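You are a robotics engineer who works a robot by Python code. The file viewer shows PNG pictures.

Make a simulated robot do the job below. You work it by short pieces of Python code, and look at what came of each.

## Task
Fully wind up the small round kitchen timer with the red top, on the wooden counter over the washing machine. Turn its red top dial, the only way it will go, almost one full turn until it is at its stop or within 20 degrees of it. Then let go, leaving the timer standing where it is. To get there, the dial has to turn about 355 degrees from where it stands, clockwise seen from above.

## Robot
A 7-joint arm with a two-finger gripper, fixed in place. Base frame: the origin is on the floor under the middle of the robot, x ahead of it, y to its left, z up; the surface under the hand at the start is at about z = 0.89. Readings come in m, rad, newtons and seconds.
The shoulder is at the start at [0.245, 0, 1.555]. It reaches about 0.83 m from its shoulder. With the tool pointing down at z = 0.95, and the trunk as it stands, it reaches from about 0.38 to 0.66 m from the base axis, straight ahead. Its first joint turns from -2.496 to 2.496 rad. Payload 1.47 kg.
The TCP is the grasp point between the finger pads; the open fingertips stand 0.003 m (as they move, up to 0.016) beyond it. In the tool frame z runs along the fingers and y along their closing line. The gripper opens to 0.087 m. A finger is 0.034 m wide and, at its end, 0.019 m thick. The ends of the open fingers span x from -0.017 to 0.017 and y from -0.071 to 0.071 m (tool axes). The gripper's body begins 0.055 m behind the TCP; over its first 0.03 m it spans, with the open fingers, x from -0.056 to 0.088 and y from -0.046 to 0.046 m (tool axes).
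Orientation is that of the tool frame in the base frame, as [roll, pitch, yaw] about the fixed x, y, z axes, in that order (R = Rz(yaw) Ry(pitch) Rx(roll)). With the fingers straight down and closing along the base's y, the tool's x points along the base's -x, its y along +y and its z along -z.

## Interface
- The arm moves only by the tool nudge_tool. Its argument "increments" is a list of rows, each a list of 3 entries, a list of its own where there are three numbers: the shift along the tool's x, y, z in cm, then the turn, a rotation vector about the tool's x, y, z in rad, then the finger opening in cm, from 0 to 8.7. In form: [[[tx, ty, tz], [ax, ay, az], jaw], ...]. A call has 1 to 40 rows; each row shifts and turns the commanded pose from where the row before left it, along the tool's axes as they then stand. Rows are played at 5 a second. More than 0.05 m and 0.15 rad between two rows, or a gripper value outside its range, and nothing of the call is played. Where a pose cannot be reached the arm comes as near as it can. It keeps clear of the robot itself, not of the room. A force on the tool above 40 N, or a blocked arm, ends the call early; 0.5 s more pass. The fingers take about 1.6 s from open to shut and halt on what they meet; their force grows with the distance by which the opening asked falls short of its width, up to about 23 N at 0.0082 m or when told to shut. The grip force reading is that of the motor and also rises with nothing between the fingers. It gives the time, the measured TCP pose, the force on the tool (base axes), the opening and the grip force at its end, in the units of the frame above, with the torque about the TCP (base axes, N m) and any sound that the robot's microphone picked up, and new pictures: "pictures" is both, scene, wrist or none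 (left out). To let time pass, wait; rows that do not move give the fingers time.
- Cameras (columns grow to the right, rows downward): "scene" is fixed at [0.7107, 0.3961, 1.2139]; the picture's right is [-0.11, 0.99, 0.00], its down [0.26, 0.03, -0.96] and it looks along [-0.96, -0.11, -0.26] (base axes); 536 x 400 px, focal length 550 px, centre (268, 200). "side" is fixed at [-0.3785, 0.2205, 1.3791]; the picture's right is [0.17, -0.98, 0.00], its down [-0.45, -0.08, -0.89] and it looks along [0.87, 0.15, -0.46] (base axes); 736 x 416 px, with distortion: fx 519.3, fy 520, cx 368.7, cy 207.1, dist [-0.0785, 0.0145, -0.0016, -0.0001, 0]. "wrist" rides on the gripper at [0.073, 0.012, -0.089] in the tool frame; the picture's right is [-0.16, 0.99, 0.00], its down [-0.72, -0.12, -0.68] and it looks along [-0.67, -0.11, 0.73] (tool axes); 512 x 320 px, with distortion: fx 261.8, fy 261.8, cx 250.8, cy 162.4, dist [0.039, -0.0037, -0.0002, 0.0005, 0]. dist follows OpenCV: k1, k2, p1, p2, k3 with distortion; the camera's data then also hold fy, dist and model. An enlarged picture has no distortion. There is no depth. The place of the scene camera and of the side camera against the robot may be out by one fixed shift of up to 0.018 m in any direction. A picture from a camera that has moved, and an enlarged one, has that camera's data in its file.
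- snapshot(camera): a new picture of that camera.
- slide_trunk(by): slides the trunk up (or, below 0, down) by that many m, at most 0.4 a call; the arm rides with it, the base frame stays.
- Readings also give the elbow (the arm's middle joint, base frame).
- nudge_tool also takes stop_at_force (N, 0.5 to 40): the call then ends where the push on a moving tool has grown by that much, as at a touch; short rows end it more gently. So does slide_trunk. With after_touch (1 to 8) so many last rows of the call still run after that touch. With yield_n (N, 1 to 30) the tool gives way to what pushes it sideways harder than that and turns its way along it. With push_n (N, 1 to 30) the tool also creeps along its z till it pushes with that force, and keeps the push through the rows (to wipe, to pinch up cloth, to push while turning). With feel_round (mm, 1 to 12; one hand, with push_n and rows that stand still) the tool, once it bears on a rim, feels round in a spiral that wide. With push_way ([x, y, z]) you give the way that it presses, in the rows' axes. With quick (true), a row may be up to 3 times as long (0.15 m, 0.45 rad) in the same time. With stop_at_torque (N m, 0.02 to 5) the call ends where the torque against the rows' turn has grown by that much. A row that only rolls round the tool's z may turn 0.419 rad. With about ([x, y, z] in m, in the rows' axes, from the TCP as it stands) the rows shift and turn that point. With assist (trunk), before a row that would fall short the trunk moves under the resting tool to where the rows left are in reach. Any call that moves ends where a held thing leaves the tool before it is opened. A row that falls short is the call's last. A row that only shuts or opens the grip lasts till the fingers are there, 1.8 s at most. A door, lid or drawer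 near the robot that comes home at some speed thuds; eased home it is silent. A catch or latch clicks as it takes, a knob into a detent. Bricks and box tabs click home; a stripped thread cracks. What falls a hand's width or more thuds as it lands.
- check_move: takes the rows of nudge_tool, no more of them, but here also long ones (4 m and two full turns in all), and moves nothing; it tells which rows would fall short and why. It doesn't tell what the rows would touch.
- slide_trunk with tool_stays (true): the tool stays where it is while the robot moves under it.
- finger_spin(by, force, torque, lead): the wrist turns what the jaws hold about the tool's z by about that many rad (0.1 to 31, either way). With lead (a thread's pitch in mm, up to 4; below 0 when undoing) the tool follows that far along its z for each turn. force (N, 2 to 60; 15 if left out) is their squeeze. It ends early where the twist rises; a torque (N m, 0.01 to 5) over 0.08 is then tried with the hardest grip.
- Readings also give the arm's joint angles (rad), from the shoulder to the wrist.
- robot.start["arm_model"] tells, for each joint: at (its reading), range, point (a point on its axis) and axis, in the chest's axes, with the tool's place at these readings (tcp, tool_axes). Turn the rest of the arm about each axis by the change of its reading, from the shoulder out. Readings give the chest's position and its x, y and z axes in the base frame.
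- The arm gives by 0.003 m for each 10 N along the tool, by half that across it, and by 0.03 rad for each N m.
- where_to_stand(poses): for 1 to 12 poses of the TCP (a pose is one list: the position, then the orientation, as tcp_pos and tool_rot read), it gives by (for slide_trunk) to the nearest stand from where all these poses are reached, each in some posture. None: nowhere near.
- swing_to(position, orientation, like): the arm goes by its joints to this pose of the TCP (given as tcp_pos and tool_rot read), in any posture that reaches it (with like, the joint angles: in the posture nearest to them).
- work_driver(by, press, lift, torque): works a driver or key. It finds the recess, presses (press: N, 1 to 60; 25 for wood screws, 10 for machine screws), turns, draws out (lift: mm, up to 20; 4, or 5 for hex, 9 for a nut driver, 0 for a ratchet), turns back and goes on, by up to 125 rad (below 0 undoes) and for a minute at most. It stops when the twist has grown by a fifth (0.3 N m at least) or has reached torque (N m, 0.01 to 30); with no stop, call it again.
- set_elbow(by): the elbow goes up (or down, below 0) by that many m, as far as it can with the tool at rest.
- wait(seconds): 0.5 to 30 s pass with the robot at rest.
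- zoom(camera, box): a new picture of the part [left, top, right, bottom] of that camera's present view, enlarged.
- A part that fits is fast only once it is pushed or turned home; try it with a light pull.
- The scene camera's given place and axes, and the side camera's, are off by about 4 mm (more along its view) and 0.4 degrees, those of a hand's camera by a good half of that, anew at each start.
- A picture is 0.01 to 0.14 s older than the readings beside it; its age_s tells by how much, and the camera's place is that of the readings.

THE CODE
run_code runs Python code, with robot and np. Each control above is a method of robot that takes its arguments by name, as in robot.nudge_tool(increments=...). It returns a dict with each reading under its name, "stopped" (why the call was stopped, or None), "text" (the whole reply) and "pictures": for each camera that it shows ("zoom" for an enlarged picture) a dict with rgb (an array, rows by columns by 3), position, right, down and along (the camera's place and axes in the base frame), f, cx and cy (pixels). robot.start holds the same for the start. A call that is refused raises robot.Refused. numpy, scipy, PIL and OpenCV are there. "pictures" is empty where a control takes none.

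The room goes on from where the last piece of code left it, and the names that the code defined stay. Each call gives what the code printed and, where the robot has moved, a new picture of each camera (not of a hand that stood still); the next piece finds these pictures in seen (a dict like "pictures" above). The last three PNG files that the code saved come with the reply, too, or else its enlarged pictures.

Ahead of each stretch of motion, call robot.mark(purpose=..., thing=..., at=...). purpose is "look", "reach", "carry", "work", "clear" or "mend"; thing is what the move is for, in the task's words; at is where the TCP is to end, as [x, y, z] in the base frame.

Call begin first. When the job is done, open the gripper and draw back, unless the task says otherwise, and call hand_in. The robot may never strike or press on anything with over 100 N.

Request:
begin()

```text
The code runs in /workdir/runs/start0.
time_s: 0.0
tcp_pos: [0.1349, 0.4174, 1.1646]
tool_rot: [-3.142, 0.0, 3.141]
wrist_force: [-1.0, -0.1, -0.2]
torque: [-0.01, -0.01, 0.01]
finger_gap: 0.0867
grasp_force: 0.1
joint angles: [-1.058, 0.314, -0.604, 0.213, -0.674, -0.686, 1.829]
elbow: [0.1755, 0.2613, 1.3461]
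trunk travel left (down, up): [-0.845, 0.395]
chest position: [-0.0001, -0.0015, 1.4701]
chest axes: [[1.0, 0.0004, 0.0], [-0.0004, 1.0, 0.0], [0.0, 0.0, 1.0]]
at 0 s; pictures: scene, wrist, side
```

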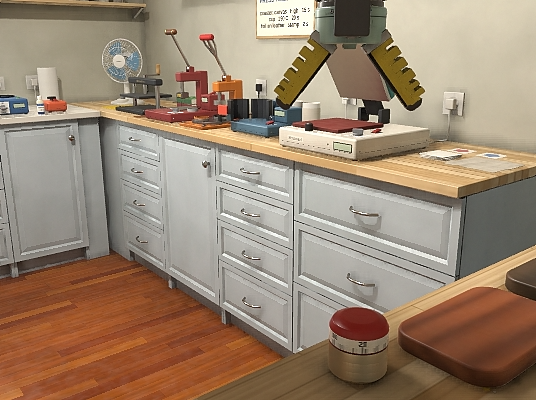

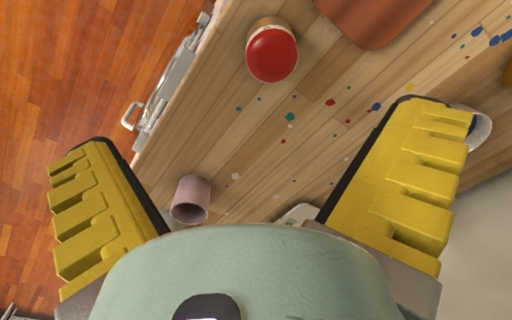

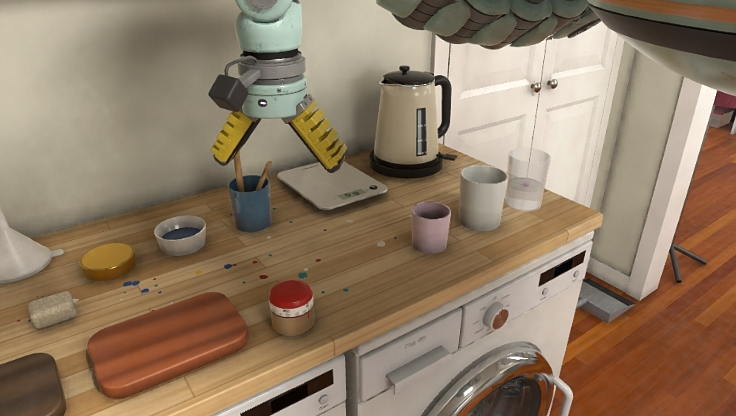

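```python
import json
print(robot.start.keys())
for k,v in robot.start.items():
    if k not in('pictures','text'): print(k,v)
for c,p in robot.start['pictures'].items():
    print(c,{k:v for k,v in p.items() if k!='rgb'})
z1=robot.zoom(camera='scene',box=[310,295,410,395])
z2=robot.zoom(camera='side',box=[250,265,335,350])
z3=robot.zoom(camera='wrist',box=[227,5,317,95])
for z in (z1,z2,z3):
    print(z['text']); print({k:(v if k!='rgb' else v.shape) for k,v in z['pictures']['zoom'].items()})
```

```text
dict_keys(['stopped', 'text', 'time_s', 'tcp_pos', 'tool_rot', 'wrist_force', 'torque', 'finger_gap', 'grasp_force', 'joint angles', 'elbow', 'trunk travel left (down, up)', 'chest position', 'chest axes', 'pictures', 'arm_model'])
stopped None
time_s 0.0
tcp_pos [0.1349, 0.4174, 1.1646]
tool_rot [-3.142, 0.0, 3.141]
wrist_force [-1.0, -0.1, -0.2]
torque [-0.01, -0.01, 0.01]
finger_gap 0.0867
grasp_force 0.1
joint angles [-1.058, 0.314, -0.604, 0.213, -0.674, -0.686, 1.829]
elbow [0.1755, 0.2613, 1.3461]
trunk travel left (down, up) [-0.845, 0.395]
chest position [-0.0001, -0.0015, 1.4701]
chest axes [[1.0, 0.0004, 0.0], [-0.0004, 1.0, 0.0], [0.0, 0.0, 1.0]]
arm_model {'at': [-1.05767, 0.31364, -0.60336, 0.21293, -0.67335, -0.68661, 1.82893], 'range': [[-2.46091, 2.46091], [-0.41888, 0.64577], [-0.62832, 0.62832], [-0.29671, 0.64577], [-2.86234, 2.86234], [-0.68068, 0.68068], [-3.00197, 3.00197]], 'point': [[0.245, 0.0, 0.085], [0.2656, 0.0366, -0.0827], [0.2764, 0.11, -0.1332], [0.1763, 0.2624, -0.1232], [0.1658, 0.3025, -0.1011], [0.1355, 0.417, -0.124], [0.1355, 0.417, -0.184]], 'axis': [[0.0, 0.0, -1.0], [2.6136, -1.4727, 0.0], [-0.5784, -1.0265, -1.6161], [2.7236, 1.9322, -2.202], [-0.2254, 0.8534, 0.47], [2.9005, 0.7662, -0.0002], [-0.0001, 0.0001, -1.0]], 'slides':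 [False, False, False, False, False, False, False], 'tcp': [0.1355, 0.417, -0.3064], 'tool_axes': [[-1.0, -0.0001, 0.0001], [-0.0001, 1.0, 0.0001], [-0.0001, 0.0001, -1.0]]}
scene {'position': array([0.7107, 0.3961, 1.2139]), 'right': array([-0.1097,  0.994 ,  0.    ]), 'down': array([ 0.2631,  0.029 , -0.9643]), 'along': array([-0.9585, -0.1058, -0.2647]), 'f': 549.5, 'cx': 268.0, 'cy': 200.0, 'age_s': 0.071}
wrist {'position': array([0.0615, 0.4289, 1.2524]), 'right': array([0.1577, 0.9875, 0.0013]), 'down': array([ 0.7234, -0.1164,  0.6805]), 'along': array([ 0.6722, -0.1064, -0.7327]), 'f': 261.8, 'cx': 250.8, 'cy': 162.4, 'fy': 261.8, 'dist': array([ 0.039 , -0.0037, -0.0002,  0.0005,  0.    ]), 'model': 'radial', 'age_s': 0.049}
side {'position': array([-0.3785,  0.2205,  1.3791]), 'right': array([ 0.1745, -0.9847,  0.    ]), 'down': array([-0.4522, -0.0801, -0.8883]), 'along': array([ 0.8747,  0.155 , -0.4592]), 'f': 519.3, 'cx': 368.7, 'cy': 207.1, 'fy': 520.0, 'dist': array([-0.0785,  0.0145, -0.0016, -0.0001,  0.    ]), 'model': 'radial', 'age_s': 0.068}
4.00 times; it has an f, cx and cy of its own
{'position': array([0.7107, 0.3961, 1.2139]), 'right': array([-0.1097,  0.994 ,  0.    ]), 'down': array([ 0.2631,  0.029 , -0.9643]), 'along': array([-0.9585, -0.1058, -0.2647]), 'f': 2198.0, 'cx': -100.0, 'cy': -380.0, 'age_s': 0.071, 'rgb': (400, 536, 3)}
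4.81 times; it has an f, cx and cy of its own
{'position': array([-0.3785,  0.2205,  1.3791]), 'right': array([ 0.1745, -0.9847,  0.    ]), 'down': array([-0.4522, -0.0801, -0.8883]), 'along': array([ 0.8747,  0.155 , -0.4592]), 'f': 2497.4, 'cx': 737.7, 'cy': -278.7, 'age_s': 0.068, 'rgb': (416, 736, 3)}
3.63 times; it has an f, cx and cy of its own
{'position': array([0.0615, 0.4289, 1.2524]), 'right': array([0.1577, 0.9875, 0.0013]), 'down': array([ 0.7234, -0.1164,  0.6805]), 'along': array([ 0.6722, -0.1064, -0.7327]), 'f': 950.3, 'cx': 179.4, 'cy': 563.4, 'age_s': 0.049, 'rgb': (320, 512, 3)}
at 0 s; pictures: 002_zoom.png, 003_zoom.png, 004_zoom.png
```

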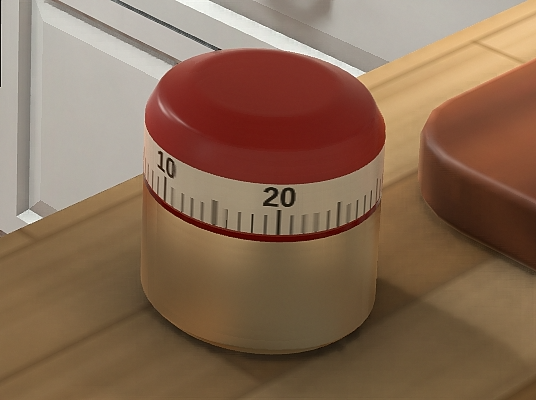

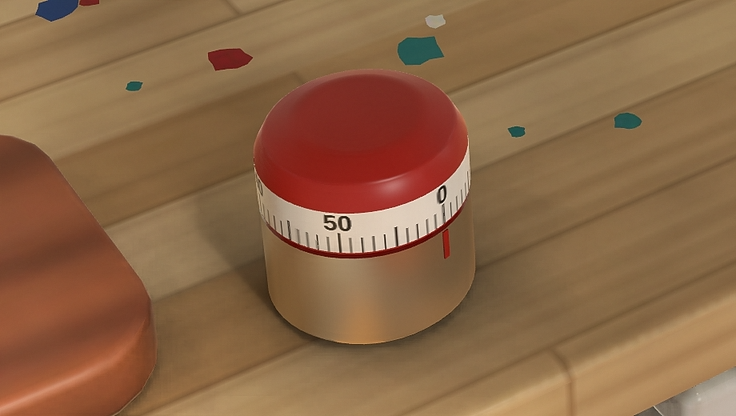

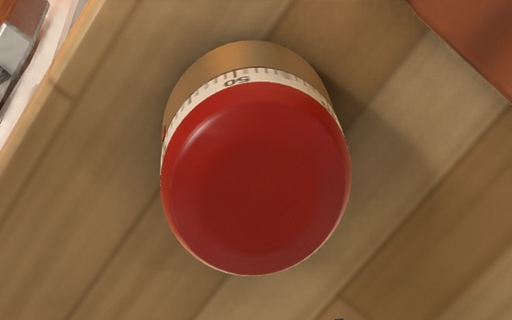

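```python
Z=[z['pictures']['zoom'] for z in (z1,z2,z3)]
def ray(p,u,v):
    d=p['along']+p['right']*(u-p['cx'])/p['f']+p['down']*(v-p['cy'])/p['f']
    return np.array(p['position']),d/np.linalg.norm(d)
def tri(rs):
    A=np.zeros((3,3));b=np.zeros(3)
    for o,d in rs:
        M=np.eye(3)-np.outer(d,d);A+=M;b+=M@o
    x=np.linalg.solve(A,b)
    return x,[np.linalg.norm(np.cross(x-o,d)) for o,d in rs]
def proj(p,X):
    d=np.atleast_2d(X)-p['position']
    z=d@p['along']
    return np.stack([p['cx']+p['f']*(d@p['right'])/z,p['cy']+p['f']*(d@p['down'])/z],1)
rs=[ray(Z[0],266,82),ray(Z[1],362,111),ray(Z[2],256,192)]
print(tri(rs));print(tri(rs[:2]));print(tri(rs[1:]));print(tri([rs[0],rs[2]]))
x,_=tri(rs)
for p,w in zip(Z,(241,217,190)):
    print(w/p['f']*((x-p['position'])@p['along']))
```

```text
(array([0.18481588, 0.43313226, 0.94647622]), [np.float64(0.0008181172491705276), np.float64(0.0021380846627189758), np.float64(0.0014970653059421125)])
(array([0.18475577, 0.43233547, 0.94659138]), [np.float64(0.0014238621583355553), np.float64(0.0014238621583356427)])
(array([0.18653338, 0.43327878, 0.94404134]), [np.float64(0.001598250567077774), np.float64(0.0015982505670778576)])
(array([0.18447767, 0.43415042, 0.94699483]), [np.float64(0.0004666576325299561), np.float64(0.00046665763253003593)])
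0.06259958426234684
0.06293914441648783
0.061299237464900014
at 0 s; pictures: none, as the robot has not moved
```

```python
from PIL import Image, ImageDraw
import cv2
from scipy.optimize import least_squares
def ring(c,r,z,n=360):
    a=np.linspace(0,2*np.pi,n)
    return np.stack([c[0]+r*np.cos(a),c[1]+r*np.sin(a),np.full(n,z)],1)
# red/white edge (top of band) and band bottom in scene/side
def redmask(im):
    im=im.astype(float)
    return (im[...,0]>2.2*im[...,1])&(im[...,0]>2.2*im[...,2])&(im[...,0]>50)
pts={}
for i,(p,(u0,u1,v0,v1)) in enumerate(zip(Z[:2],[(152,378,100,260),(260,464,130,275)])):
    m=redmask(p['rgb'])
    top=[];bot=[]
    for u in range(u0,u1,4):
        col=m[v0:v1,u].astype(int)
        d=np.diff(col)
        e=np.where(d==-1)[0]
        if len(e)>=2:
            top.append((u+.5,v0+e[0]+1)); bot.append((u+.5,v0+e[-1]+1))
    pts[i]=(np.array(top),np.array(bot))
def dist_ring(p,c,r,z,P):
    q=proj(p,ring(c,r,z,1500))
    return np.min(np.linalg.norm(P[:,None]-q[None],axis=2),1)
def res(x):
    out=[]
    for i in (0,1):
        out.append(dist_ring(Z[i],x[:2],x[2],x[3],pts[i][0]))
        out.append(dist_ring(Z[i],x[:2],x[2],x[4],pts[i][1]))
    return np.concatenate(out)
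s=least_squares(res,[0.185,0.433,0.031,0.935,0.92],loss='soft_l1',x_scale=0.001,diff_step=1e-4)
print(s.x,np.median(res(s.x)))
c=s.x[:2]
ims=[]
for p in Z:
    im=Image.fromarray(p['rgb']).resize((p['rgb'].shape[1]*2,p['rgb'].shape[0]*2));d=ImageDraw.Draw(im)
    for r,z,col in((s.x[2],s.x[3],'cyan'),(s.x[2],s.x[4],'yellow'),(0.030,0.888,'lime'),(0.022,0.9465,'white')):
        d.line([tuple(q*2) for q in proj(p,ring(c,r,z))],fill=col)
    ims.append(im)
for i,im in enumerate(ims): im.save(f'fit{i}.png')
```

```text
[0.18341178 0.43331904 0.03030003 0.93395861 0.91780498] 0.8271977781814981
at 0 s; pictures: fit0.png, fit1.png, fit2.png
```

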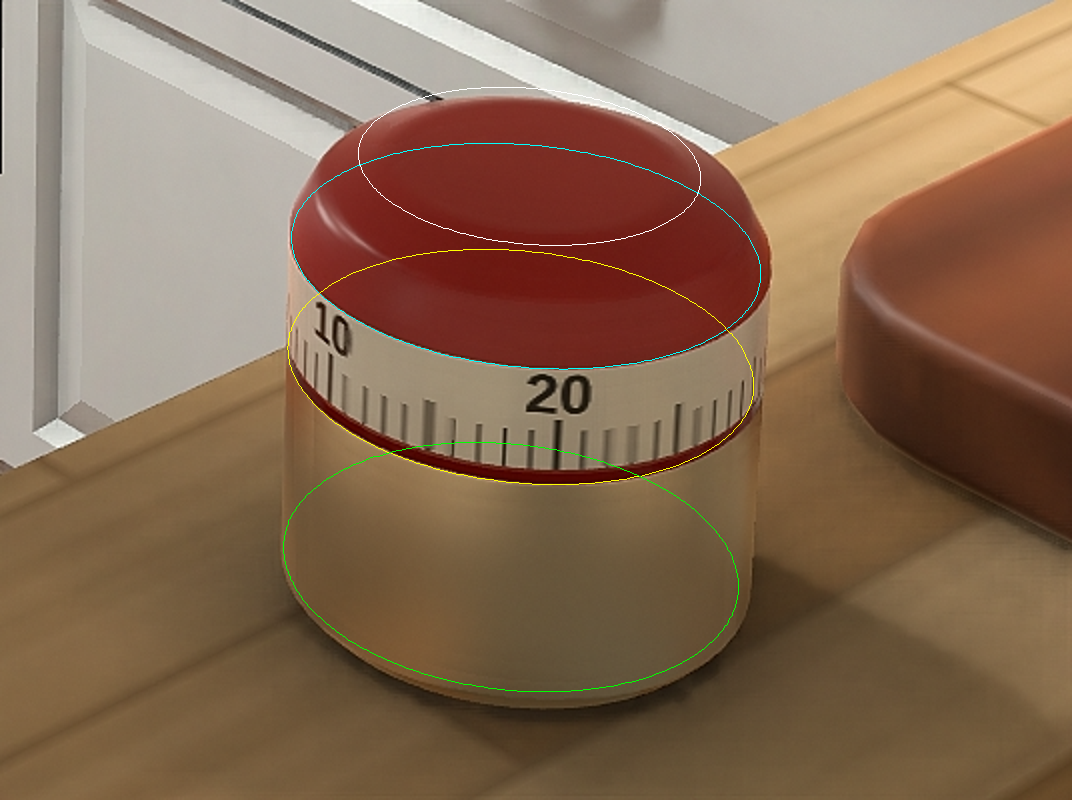

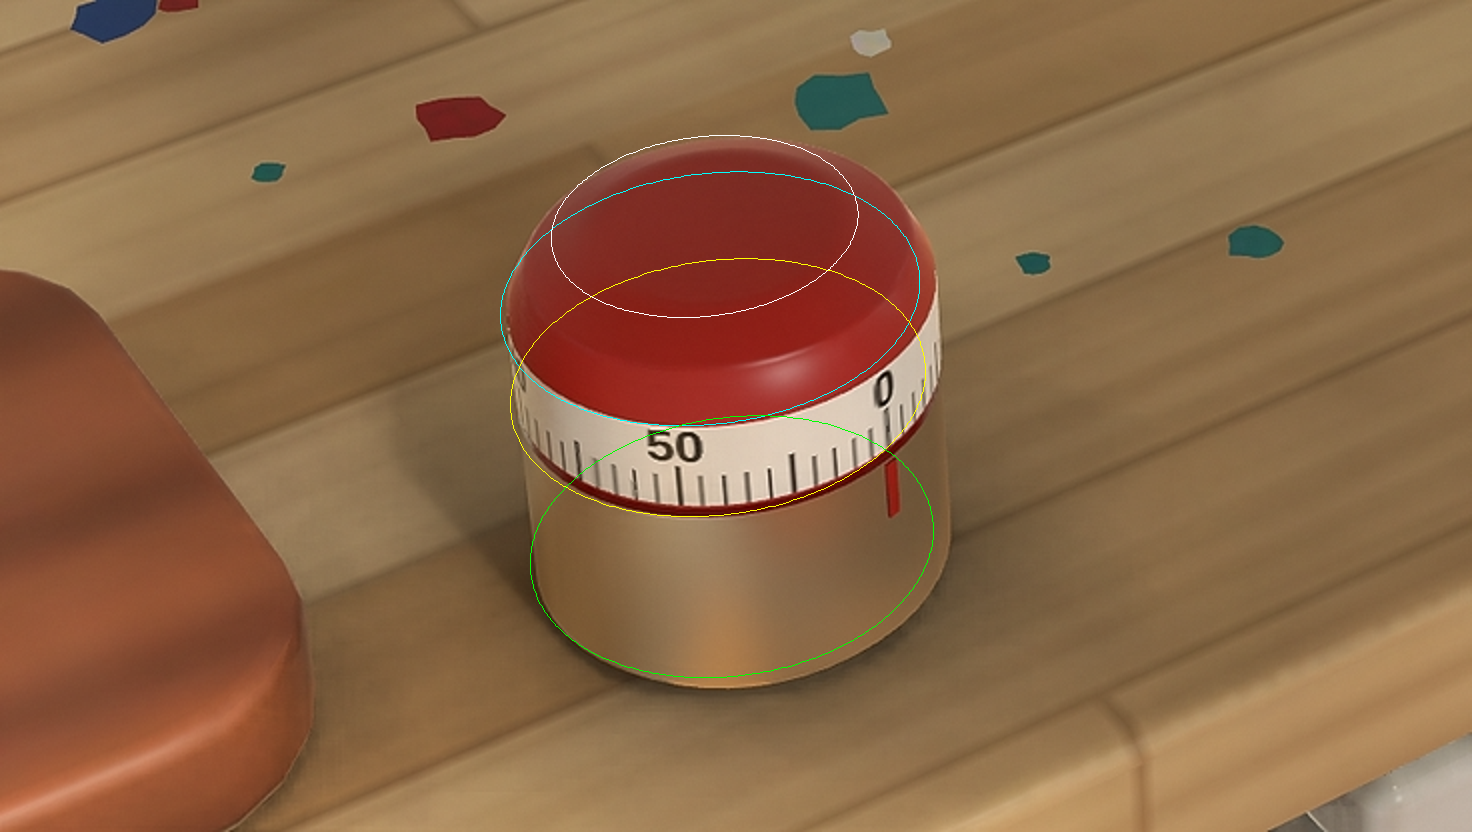

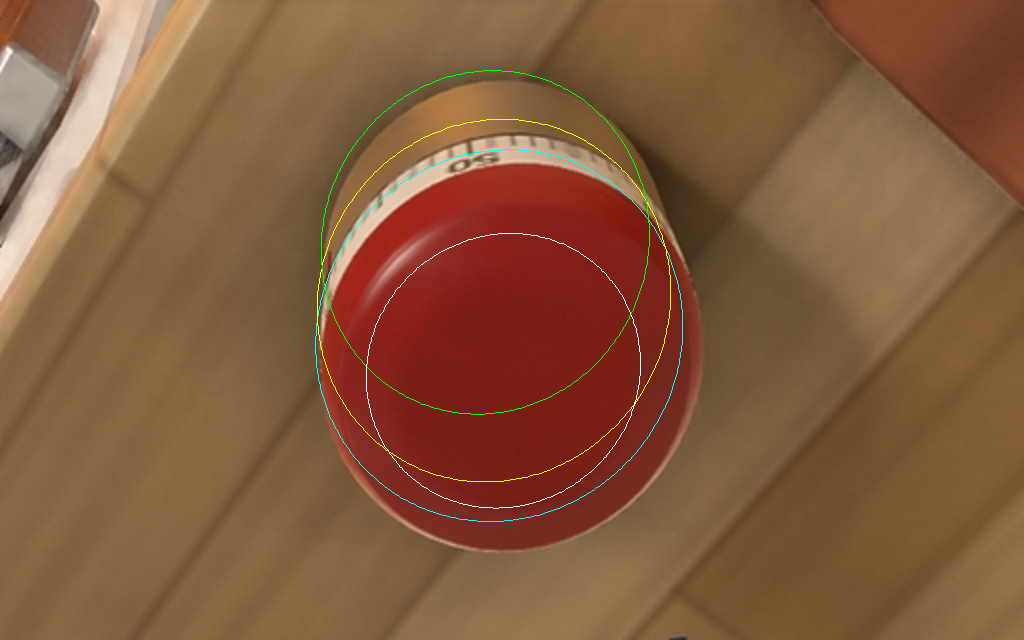

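```python
g1=robot.zoom(camera='scene',box=[260,0,440,130])
g2=robot.zoom(camera='side',box=[190,60,370,185])
G=[g['pictures']['zoom'] for g in (g1,g2)]
tcp=np.array(robot.start['tcp_pos'])
for i,p in enumerate(G):
    im=Image.fromarray(p['rgb']).resize((p['rgb'].shape[1]*2,p['rgb'].shape[0]*2),Image.LANCZOS);d=ImageDraw.Draw(im)
    for dy in(-0.071,-0.0435,0,0.0435,0.071):
        for dx in (-0.017,0,0.017):
            q=proj(p,tcp+[dx,dy,-0.003 if dy else 0])[0]*2
            d.ellipse([q[0]-3,q[1]-3,q[0]+3,q[1]+3],fill='red' if dx else 'cyan')
    im.save(f'g{i}.png')
r=robot.where_to_stand(poses=[[0.186,0.434,0.927,np.pi,0,y] for y in (0,1.5,3.1,-1.5)]+[[0.186,0.434,1.0,np.pi,0,1.5]])
print(r['text'])
```

```text
by: -0.2
at 0 s; pictures: scene, wrist, side, g0.png, g1.png
```

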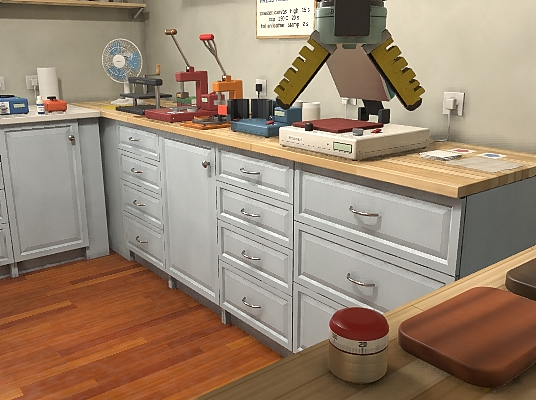

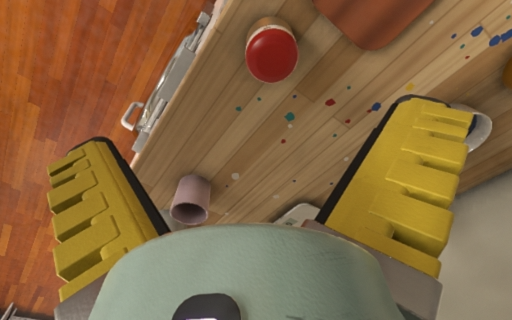

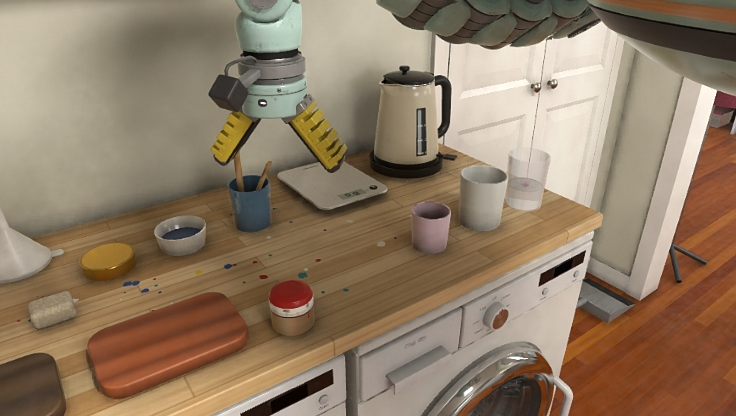

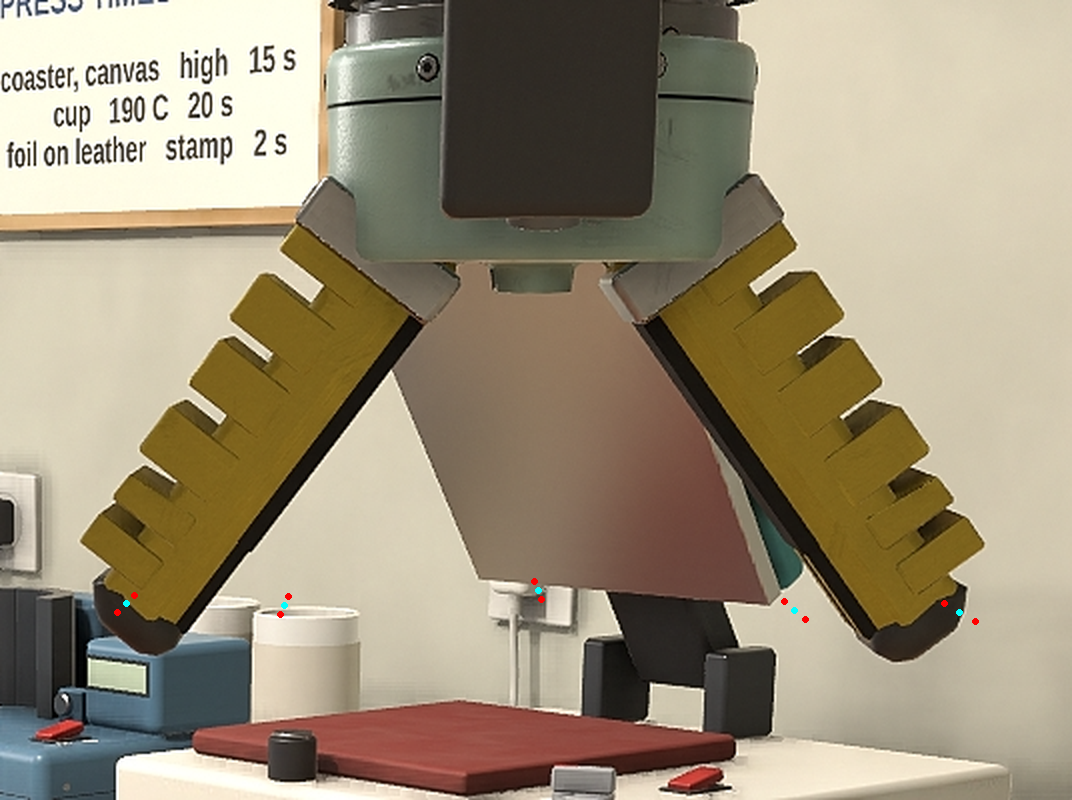

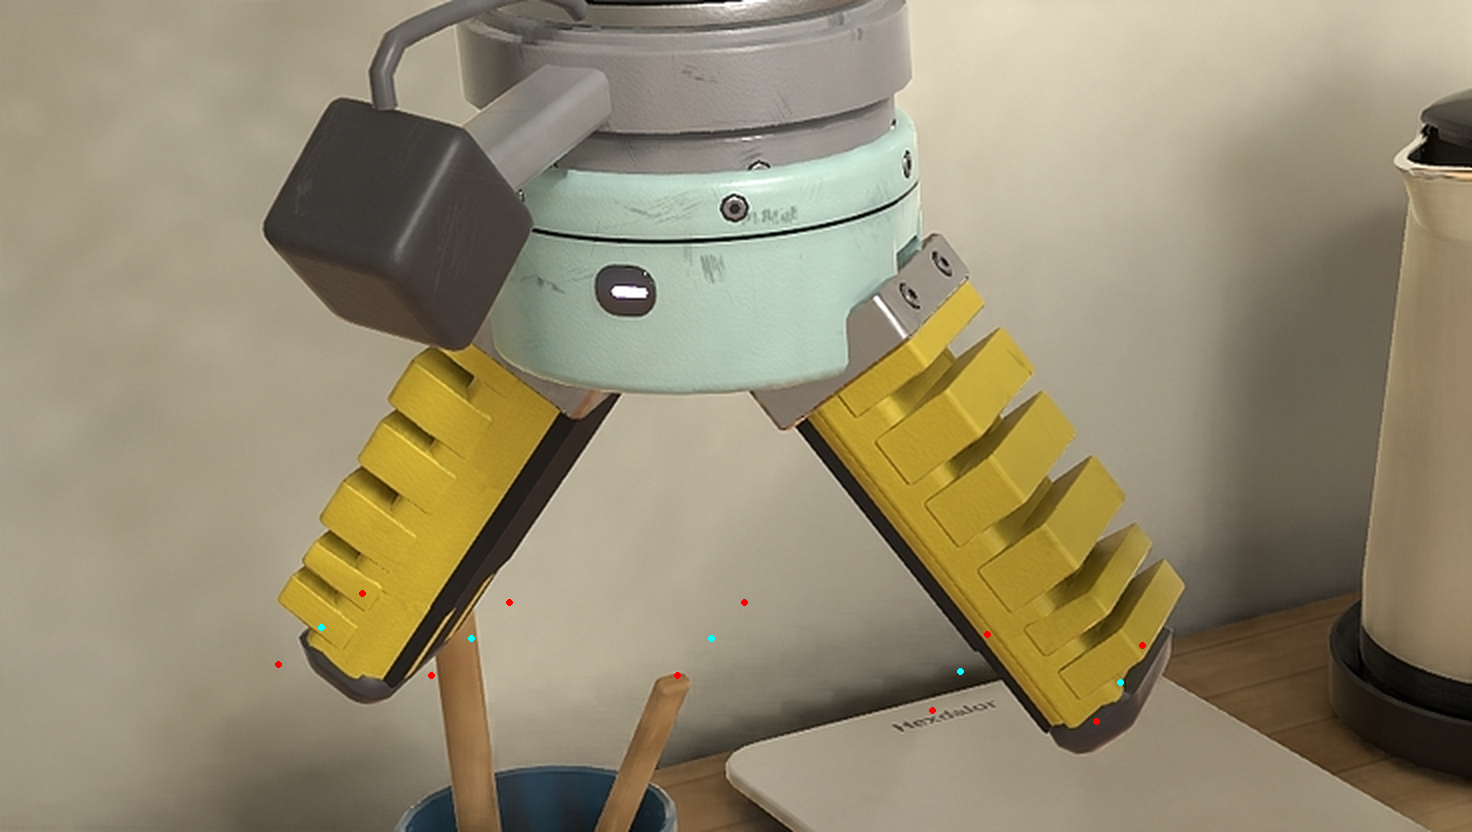

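```python
from scipy.spatial.transform import Rotation as Rot
def red_contour(p):
    m=redmask(p['rgb']).astype(np.uint8)
    m=cv2.morphologyEx(m,cv2.MORPH_OPEN,np.ones((3,3),np.uint8))
    cs,_=cv2.findContours(m,cv2.RETR_EXTERNAL,cv2.CHAIN_APPROX_NONE)
    h,w=m.shape
    cs=[c for c in cs if cv2.pointPolygonTest(c,(w/2,h/2),False)>=0]
    return cv2.convexHull(cs[0])[:,0,:].astype(float)+0.5
C=red_contour(Z[2])
for z in (0.934,0.938,0.942,0.946):
    P=[]
    for u,v in C:
        o,d=ray(Z[2],u,v);P.append(o+d*(z-o[2])/d[2])
    P=np.array(P)[:,:2]
    f=least_squares(lambda x:np.linalg.norm(P-x[:2],axis=1)-x[2],[0.185,0.434,0.03],loss='soft_l1',f_scale=0.0003)
    print(z,f.x.round(4),np.std(f.fun))
# fingertips seen by fixed cameras
a=tri([ray(G[0],158/2,648/2),ray(G[1],1112/2,722/2)]);b=tri([ray(G[0],893/2,652/2),ray(G[1],395/2,672/2)])
print(a,b,(a[0]+b[0])/2-(tcp-[0,0,0.003]))
S=robot.start['pictures']['side']
def side_pt(u,v,z):
    K=np.array([[S['f'],0,S['cx']],[0,S['fy'],S['cy']],[0,0,1]])
    n=cv2.undistortPoints(np.array([[[u,v]]],float),K,S['dist'])[0,0]
    d=S['along']+S['right']*n[0]+S['down']*n[1]
    return S['position']+d*(z-S['position'][2])/d[2]
for n,(u,v) in dict(pink=(430,244),white=(480,220),glass=(524,201),kettle=(405,163),blue=(251,222),corner=(602,214),edge=(333,342)).items():
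    print(n,side_pt(u,v,0.885).round(3))
def Rof(r): return Rot.from_euler('xyz',r['tool_rot']).as_matrix()
R0=Rof(robot.start)
for tr in (0.10,0.15,0.2):
  for pre,turn in ((-4.78,5.93),(-4.78,6.25),(-4.95,6.25),(-5.1,6.25)):
    d=R0.T@(np.array([0.186,0.434,0.935+tr])-tcp)*100
    rows=[[list(d),[0,0,pre],8.7],[[0,0,0],[0,0,turn],8.7]]
    try: print(tr,pre,turn,robot.check_move(increments=rows)['text'])
    except robot.Refused as e: print('ref',e)
```

```text
0.934 [0.1871 0.4349 0.0315] 0.00034211771161547365
0.938 [0.1856 0.4348 0.0311] 0.0003377695872030874
0.942 [0.184  0.4348 0.0307] 0.00033342267738912135
0.946 [0.1824 0.4347 0.0303] 0.00032907699639276444
(array([0.13748332, 0.35042028, 1.15369706]), [np.float64(0.0018338744008257462), np.float64(0.0018338744008257748)]) (array([0.13632499, 0.4770863 , 1.15428164]), [np.float64(0.0008121844407951238), np.float64(0.0008121844407949355)]) [ 0.00200415 -0.00364671 -0.00761065]
pink [0.438 0.252 0.885]
white [0.546 0.16  0.885]
glass [0.648 0.066 0.885]
kettle [0.813 0.34  0.885]
blue [0.459 0.604 0.885]
corner [ 0.615 -0.089  0.885]
edge [0.154 0.365 0.885]
0.1 -4.78 5.93 every row is in reach
0.1 -4.78 6.25 would fall short: row 2 (row 2: joint 7 at its end (1 is at the shoulder); short by 0.001 m and 0.157 rad; another posture of the arm reaches the last pose; with assist the robot looks for a place from which the rows are in reach)
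0.1 -4.95 6.25 every row is in reach
0.1 -5.1 6.25 would fall short: row 1 (row 1: joint 7 at its end (1 is at the shoulder); short by 0.004 m and 0.14 rad; another posture of the arm reaches the last pose; with assist the robot looks for a place from which the rows are in reach)
0.15 -4.78 5.93 every row is in reach
0.15 -4.78 6.25 would fall short: row 2 (row 2: joint 7 at its end (1 is at the shoulder); short by 0.001 m and 0.105 rad; another posture of the arm reaches the last pose; with assist the robot looks for a place from which the rows are in reach)
0.15 -4.95 6.25 every row is in reach
0.15 -5.1 6.25 would fall short: row 1 (row 1: joint 7 at its end (1 is at the shoulder); short by 0.002 m and 0.105 rad; another posture of the arm reaches the last pose; with assist the robot looks for a place from which the rows are in reach)
0.2 -4.78 5.93 every row is in reach
0.2 -4.78 6.25 would fall short: row 2 (row 2: joint 6, 7 at its end (1 is at the shoulder); short by 0.001 m and 0.087 rad; another posture of the arm reaches the last pose; with assist the robot looks for a place from which the rows are in reach)
0.2 -4.95 6.25 every row is in reach
0.2 -5.1 6.25 would fall short: row 1 (row 1: joint 3, 7 at its end (1 is at the shoulder); short by 0.001 m and 0.07 rad; another posture of the arm reaches the last pose; with assist the robot looks for a place from which the rows are in reach)
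at 0 s; pictures: scene, wrist, side
```

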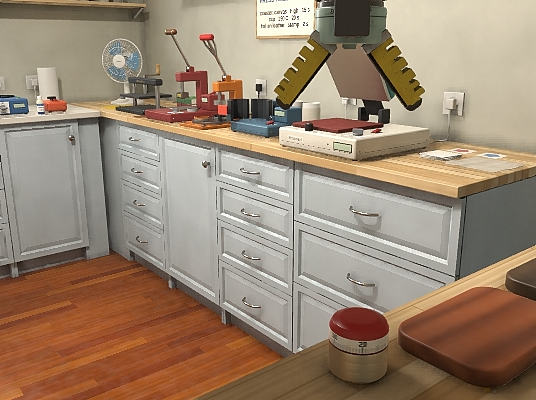

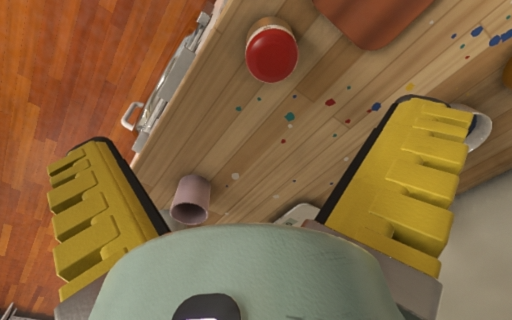

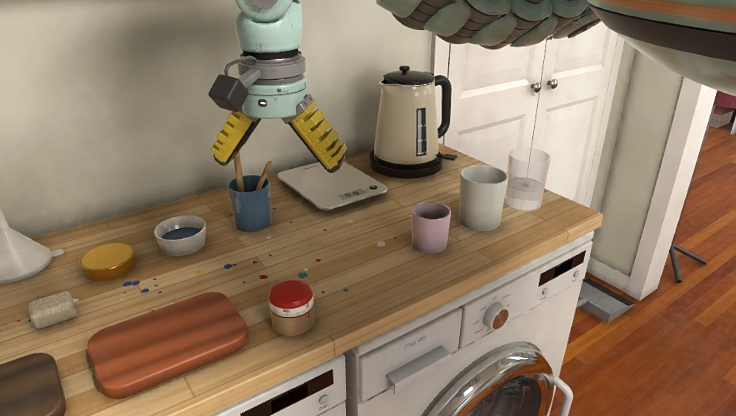

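```python
def path_rows(r,target,roll,n,jaw,ease=True):
    R=Rof(r);D=np.array(target)-np.array(r['tcp_pos'])
    t=np.linspace(0,1,n+1); s=t
    rows=[]
    for i in range(n):
        rows.append([list(R.T@D*(s[i+1]-s[i])*100),[0,0,roll/n],jaw])
        R=R@Rot.from_rotvec([0,0,roll/n]).as_matrix()
    return rows
rows=path_rows(robot.start,[0.184,0.435,0.978+0.13],-4.92,33,8.7)
print(robot.check_move(increments=rows+[[[0,0,4.2],[0,0,0],8.7],[[0,0,0],[0,0,6.25],8.7]])['text'])
robot.mark(purpose='reach',thing='red top dial of the kitchen timer',at=[0.184,0.435,0.936])
r=robot.slide_trunk(by=-0.13);print(r['text'])
rows=path_rows(r,[0.184,0.435,0.978],-4.92,33,8.7)
ck=robot.check_move(increments=rows)['text'];print(ck)
if 'every row' in ck:
    r=robot.nudge_tool(increments=rows);print(r['text'])
```

```text
every row is in reach
time_s: 2.7
tcp_pos: [0.1352, 0.4164, 1.0341]
tool_rot: [-3.142, 0.0, 3.141]
wrist_force: [-0.5, 1.0, -0.1]
torque: [-0.01, -0.01, -0.05]
finger_gap: 0.0867
grasp_force: 0.1
joint angles: [-1.056, 0.314, -0.604, 0.211, -0.672, -0.686, 1.831]
elbow: [0.1753, 0.2619, 1.2157]
trunk travel left (down, up): [-0.715, 0.525]
chest position: [0.0, -0.0005, 1.3408]
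chest axes: [[1.0, 0.0, 0.0], [0.0, 1.0, 0.0], [0.0, 0.0, 1.0]]
every row is in reach
time_s: 9.6
tcp_pos: [0.1852, 0.4351, 0.9798]
tool_rot: [3.14, 0.001, 1.776]
wrist_force: [0.1, 0.1, 0.1]
torque: [-0.01, 0.01, 0.0]
finger_gap: 0.0867
grasp_force: 0.0
joint angles: [-0.826, 0.475, -0.578, -0.019, -0.138, -0.48, -2.922]
elbow: [0.2488, 0.2951, 1.2443]
joints allow a turn about the tool's z of: [6.283, 0.0]
trunk travel left (down, up): [-0.715, 0.525]
chest position: [-0.0007, -0.0006, 1.3392]
chest axes: [[1.0, 0.0, 0.0], [0.0, 1.0, 0.0], [0.0, 0.0, 1.0]]
at 10 s; pictures: scene, wrist, side
```

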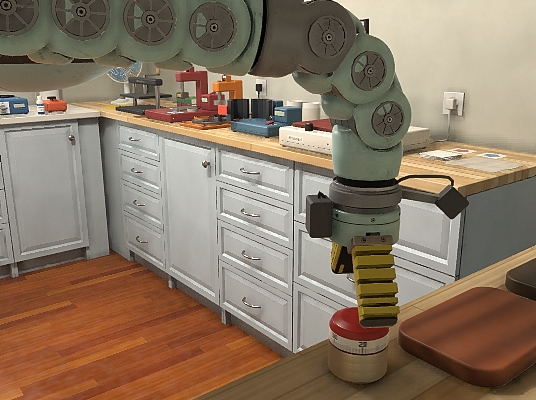

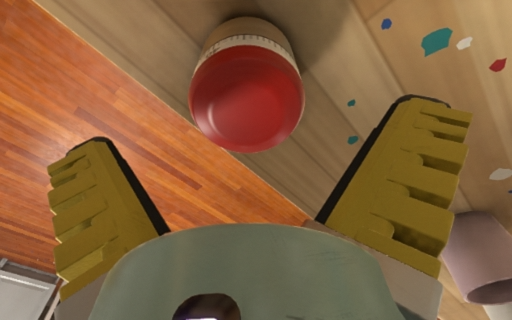

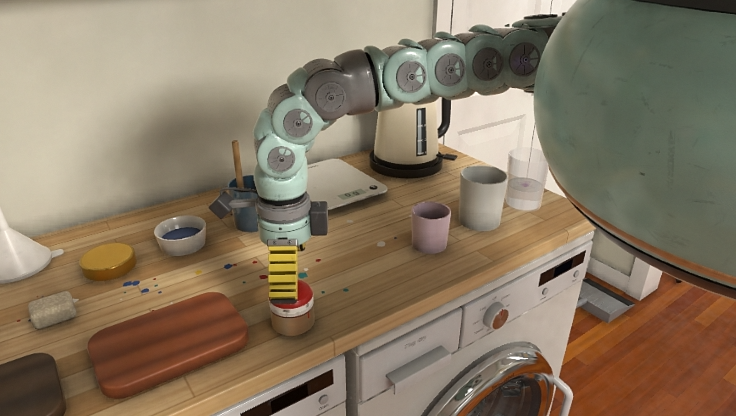

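```python
w=robot.zoom(camera='wrist',box=[170,5,325,165])['pictures']['zoom']
m=redmask(w['rgb'])
# near rim (red/white edge)
P2=[]
for u in range(165,345,3):
    col=m[40:200,u]
    idx=np.where(np.convolve(col,np.ones(6),'valid')==6)[0]
    if len(idx): P2.append((u+.5,40+idx[0]))
P2=np.array(P2)
for z in (0.936,0.939,0.941,0.943):
    P=[]
    for u,v in P2:
        o,d=ray(w,u,v);P.append(o+d*(z-o[2])/d[2])
    P=np.array(P)[:,:2]
    f=least_squares(lambda x:np.linalg.norm(P-x[:2],axis=1)-x[2],[0.185,0.434,0.03],loss='soft_l1',f_scale=0.0003)
    print(z,f.x.round(4),np.std(f.fun))
    if z==0.941: fx=f.x
im=Image.fromarray(w['rgb']).resize((1536,960),Image.LANCZOS);d=ImageDraw.Draw(im)
for rr,z,col in((fx[2],0.941,'cyan'),(fx[2],0.925,'yellow'),(fx[2],0.894,'lime')):
    d.line([tuple(q*3) for q in proj(w,ring(fx,rr,z))],fill=col)
im.save('w.png')
a=robot.zoom(camera='scene',box=[290,200,440,400])['pictures']['zoom'];Image.fromarray(a['rgb']).resize((1072,800),Image.LANCZOS).save('a.png')
b=robot.zoom(camera='side',box=[220,195,360,345])['pictures']['zoom'];Image.fromarray(b['rgb']).resize((1472,832),Image.LANCZOS).save('b.png')
```

```text
0.936 [0.1832 0.4337 0.0316] 5.560645672812903e-05
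0.939 [0.1832 0.4354 0.0309] 5.4330091986373586e-05
0.941 [0.1831 0.4366 0.0304] 5.34791829089218e-05
0.943 [0.1831 0.4378 0.0299] 5.262827427139614e-05
at 10 s; pictures: w.png, a.png, b.png
```

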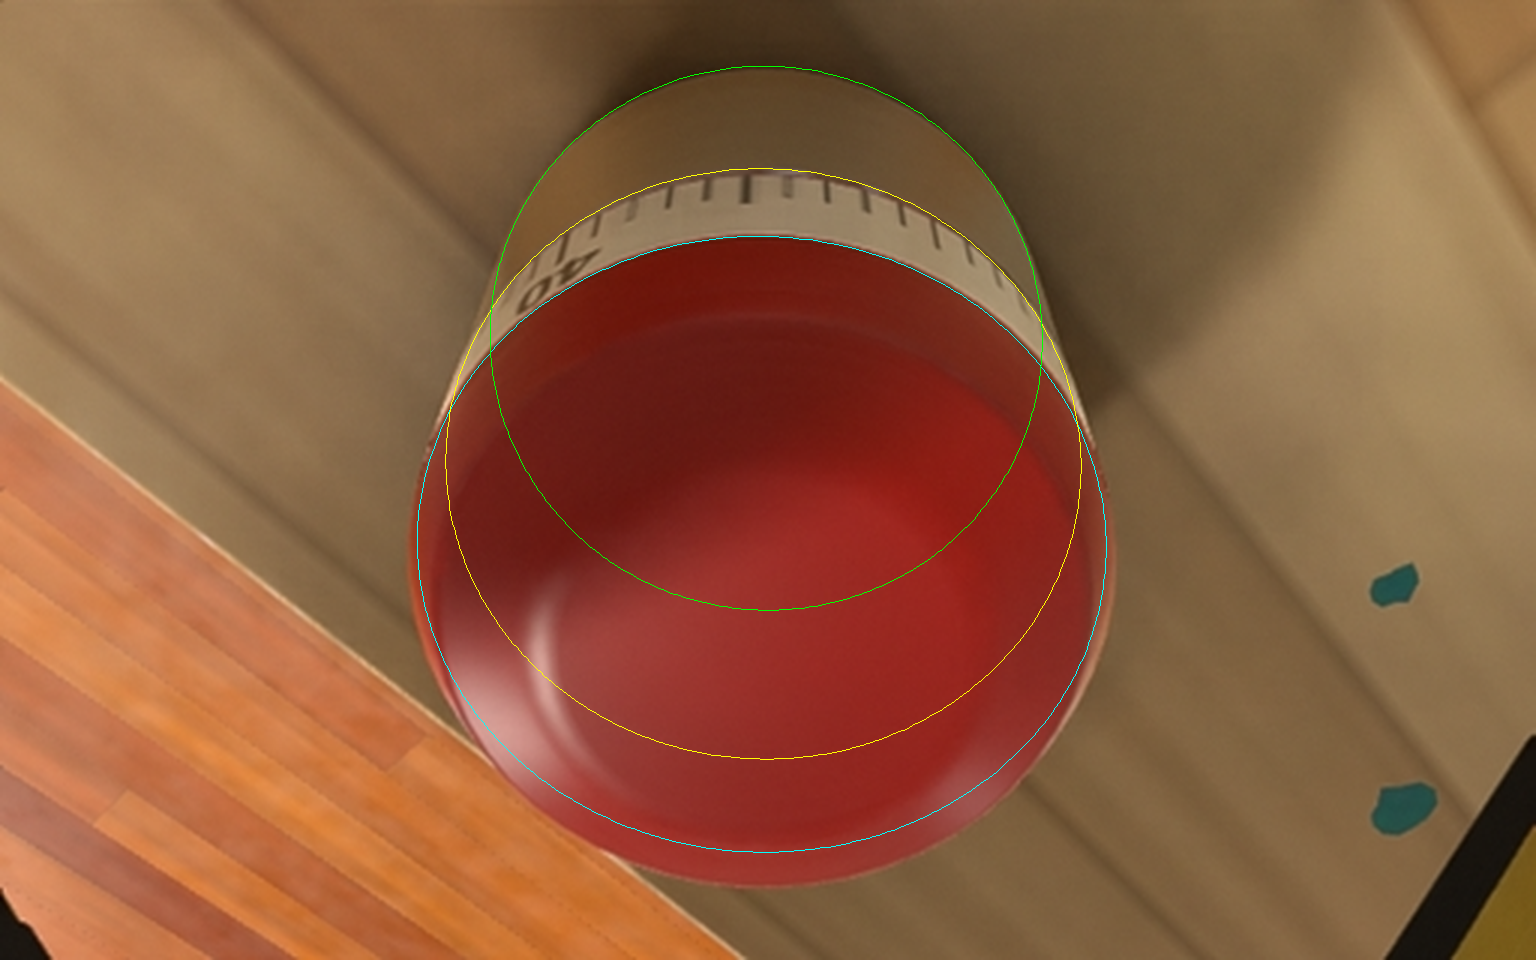

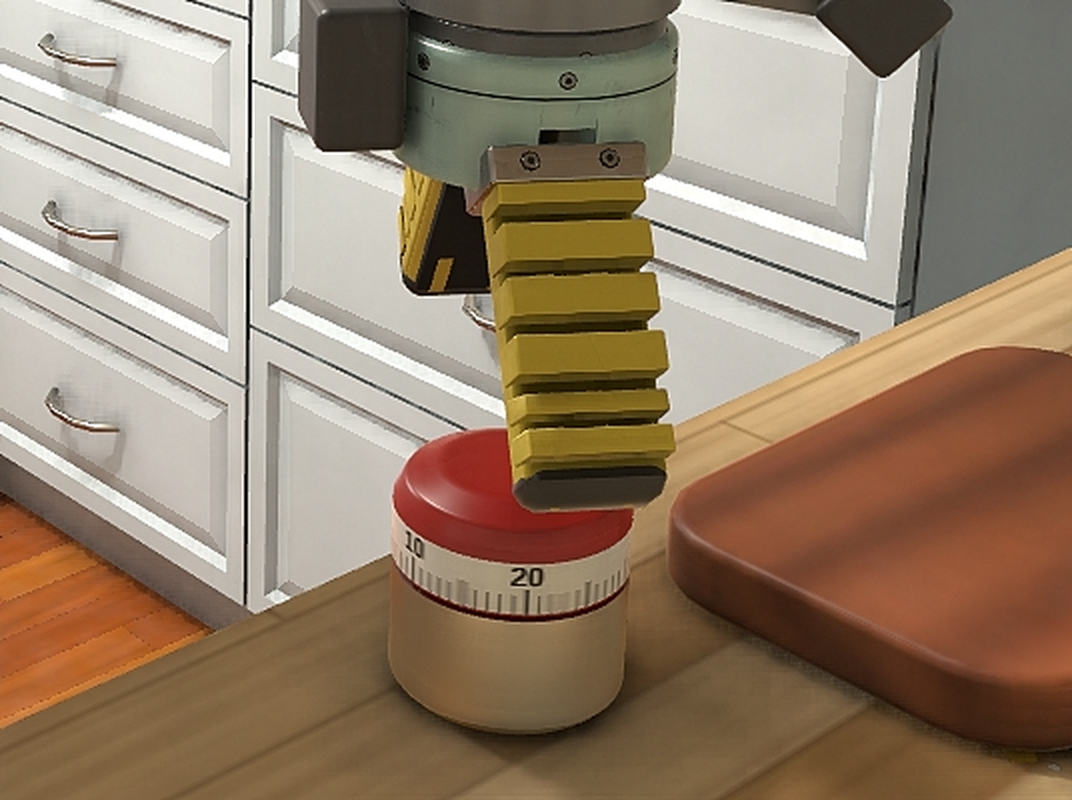

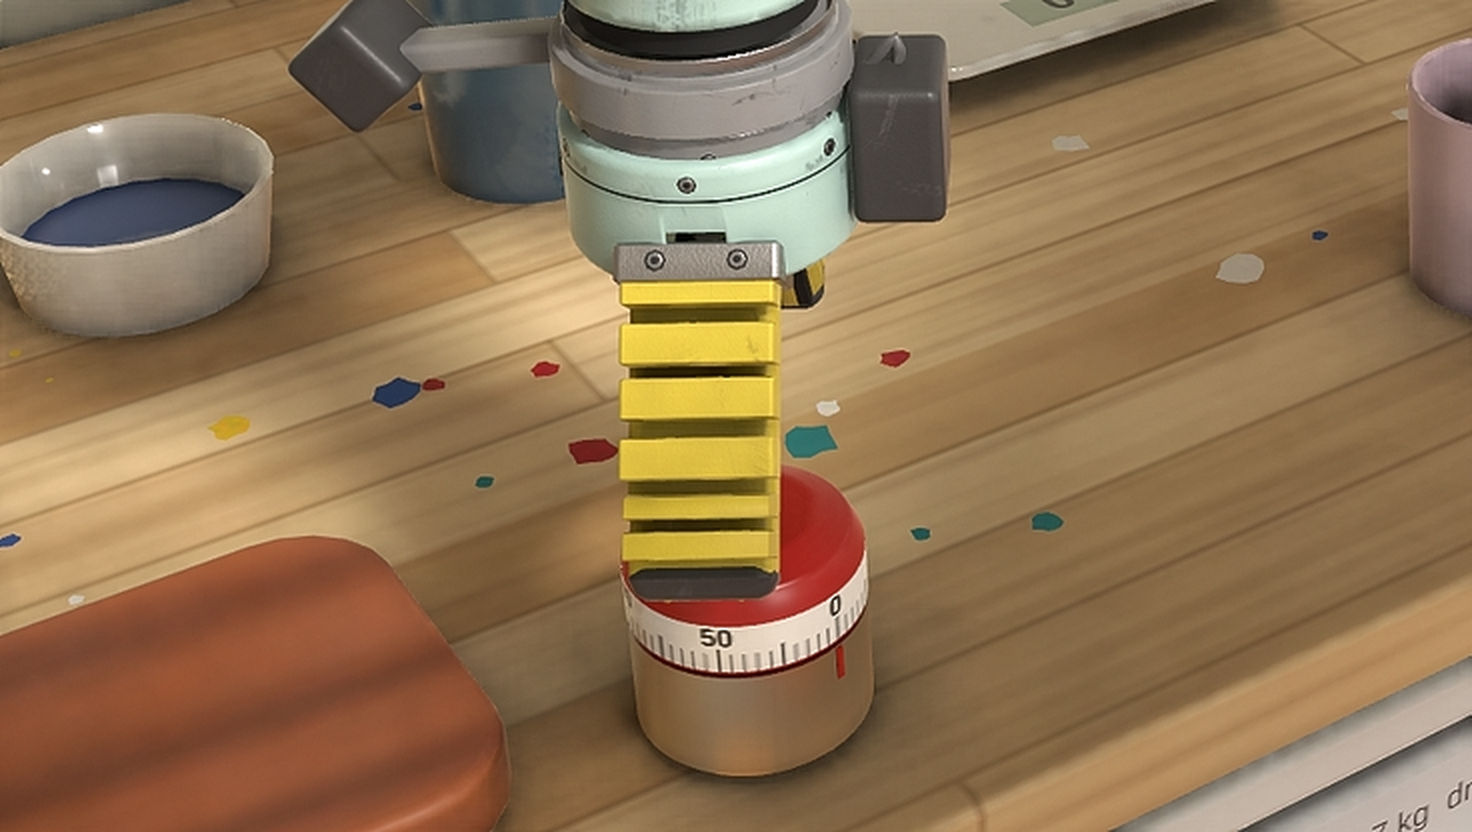

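```python
robot.mark(purpose='reach',thing='red top dial of the kitchen timer',at=[0.184,0.435,0.937])
rows=path_rows(r,[0.1840,0.4351,0.9375],0,5,8.7)
for row,j in zip(rows,(8.7,8.7,8.3,7.9,7.5)): row[2]=j
rows.append([[0,0,0],[0,0,0],5.0])
print(robot.check_move(increments=rows+[[[0,0,0.4],[0,0,0],5.0],[[0,0,0],[0,0,6.28],5.0]])['text'])
r=robot.nudge_tool(increments=rows);print(r['text'])
def look():
    a=robot.zoom(camera='scene',box=[300,275,425,395])['pictures']['zoom'];Image.fromarray(a['rgb']).resize((1072,800),Image.LANCZOS).save('a.png')
    b=robot.zoom(camera='side',box=[235,250,345,345])['pictures']['zoom'];Image.fromarray(b['rgb']).resize((1472,832),Image.LANCZOS).save('b.png')
    return a,b
a,b=look()
```

```text
every row is in reach
time_s: 12.5
tcp_pos: [0.1834, 0.4361, 0.936]
tool_rot: [3.141, 0.001, 1.778]
wrist_force: [0.7, 0.2, 0.8]
torque: [0.0, 0.01, 0.01]
finger_gap: 0.0595
grasp_force: 17.2
joint angles: [-0.956, 0.45, -0.487, -0.035, -0.19, -0.436, -2.95]
elbow: [0.2416, 0.3006, 1.2158]
joints allow a turn about the tool's z of: [6.109, 0.0]
trunk travel left (down, up): [-0.715, 0.525]
chest position: [-0.0008, -0.0007, 1.3392]
chest axes: [[1.0, 0.0, -0.0001], [0.0, 1.0, -0.0001], [0.0001, 0.0001, 1.0]]
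at 13 s; pictures: scene, wrist, side, a.png, b.png
```

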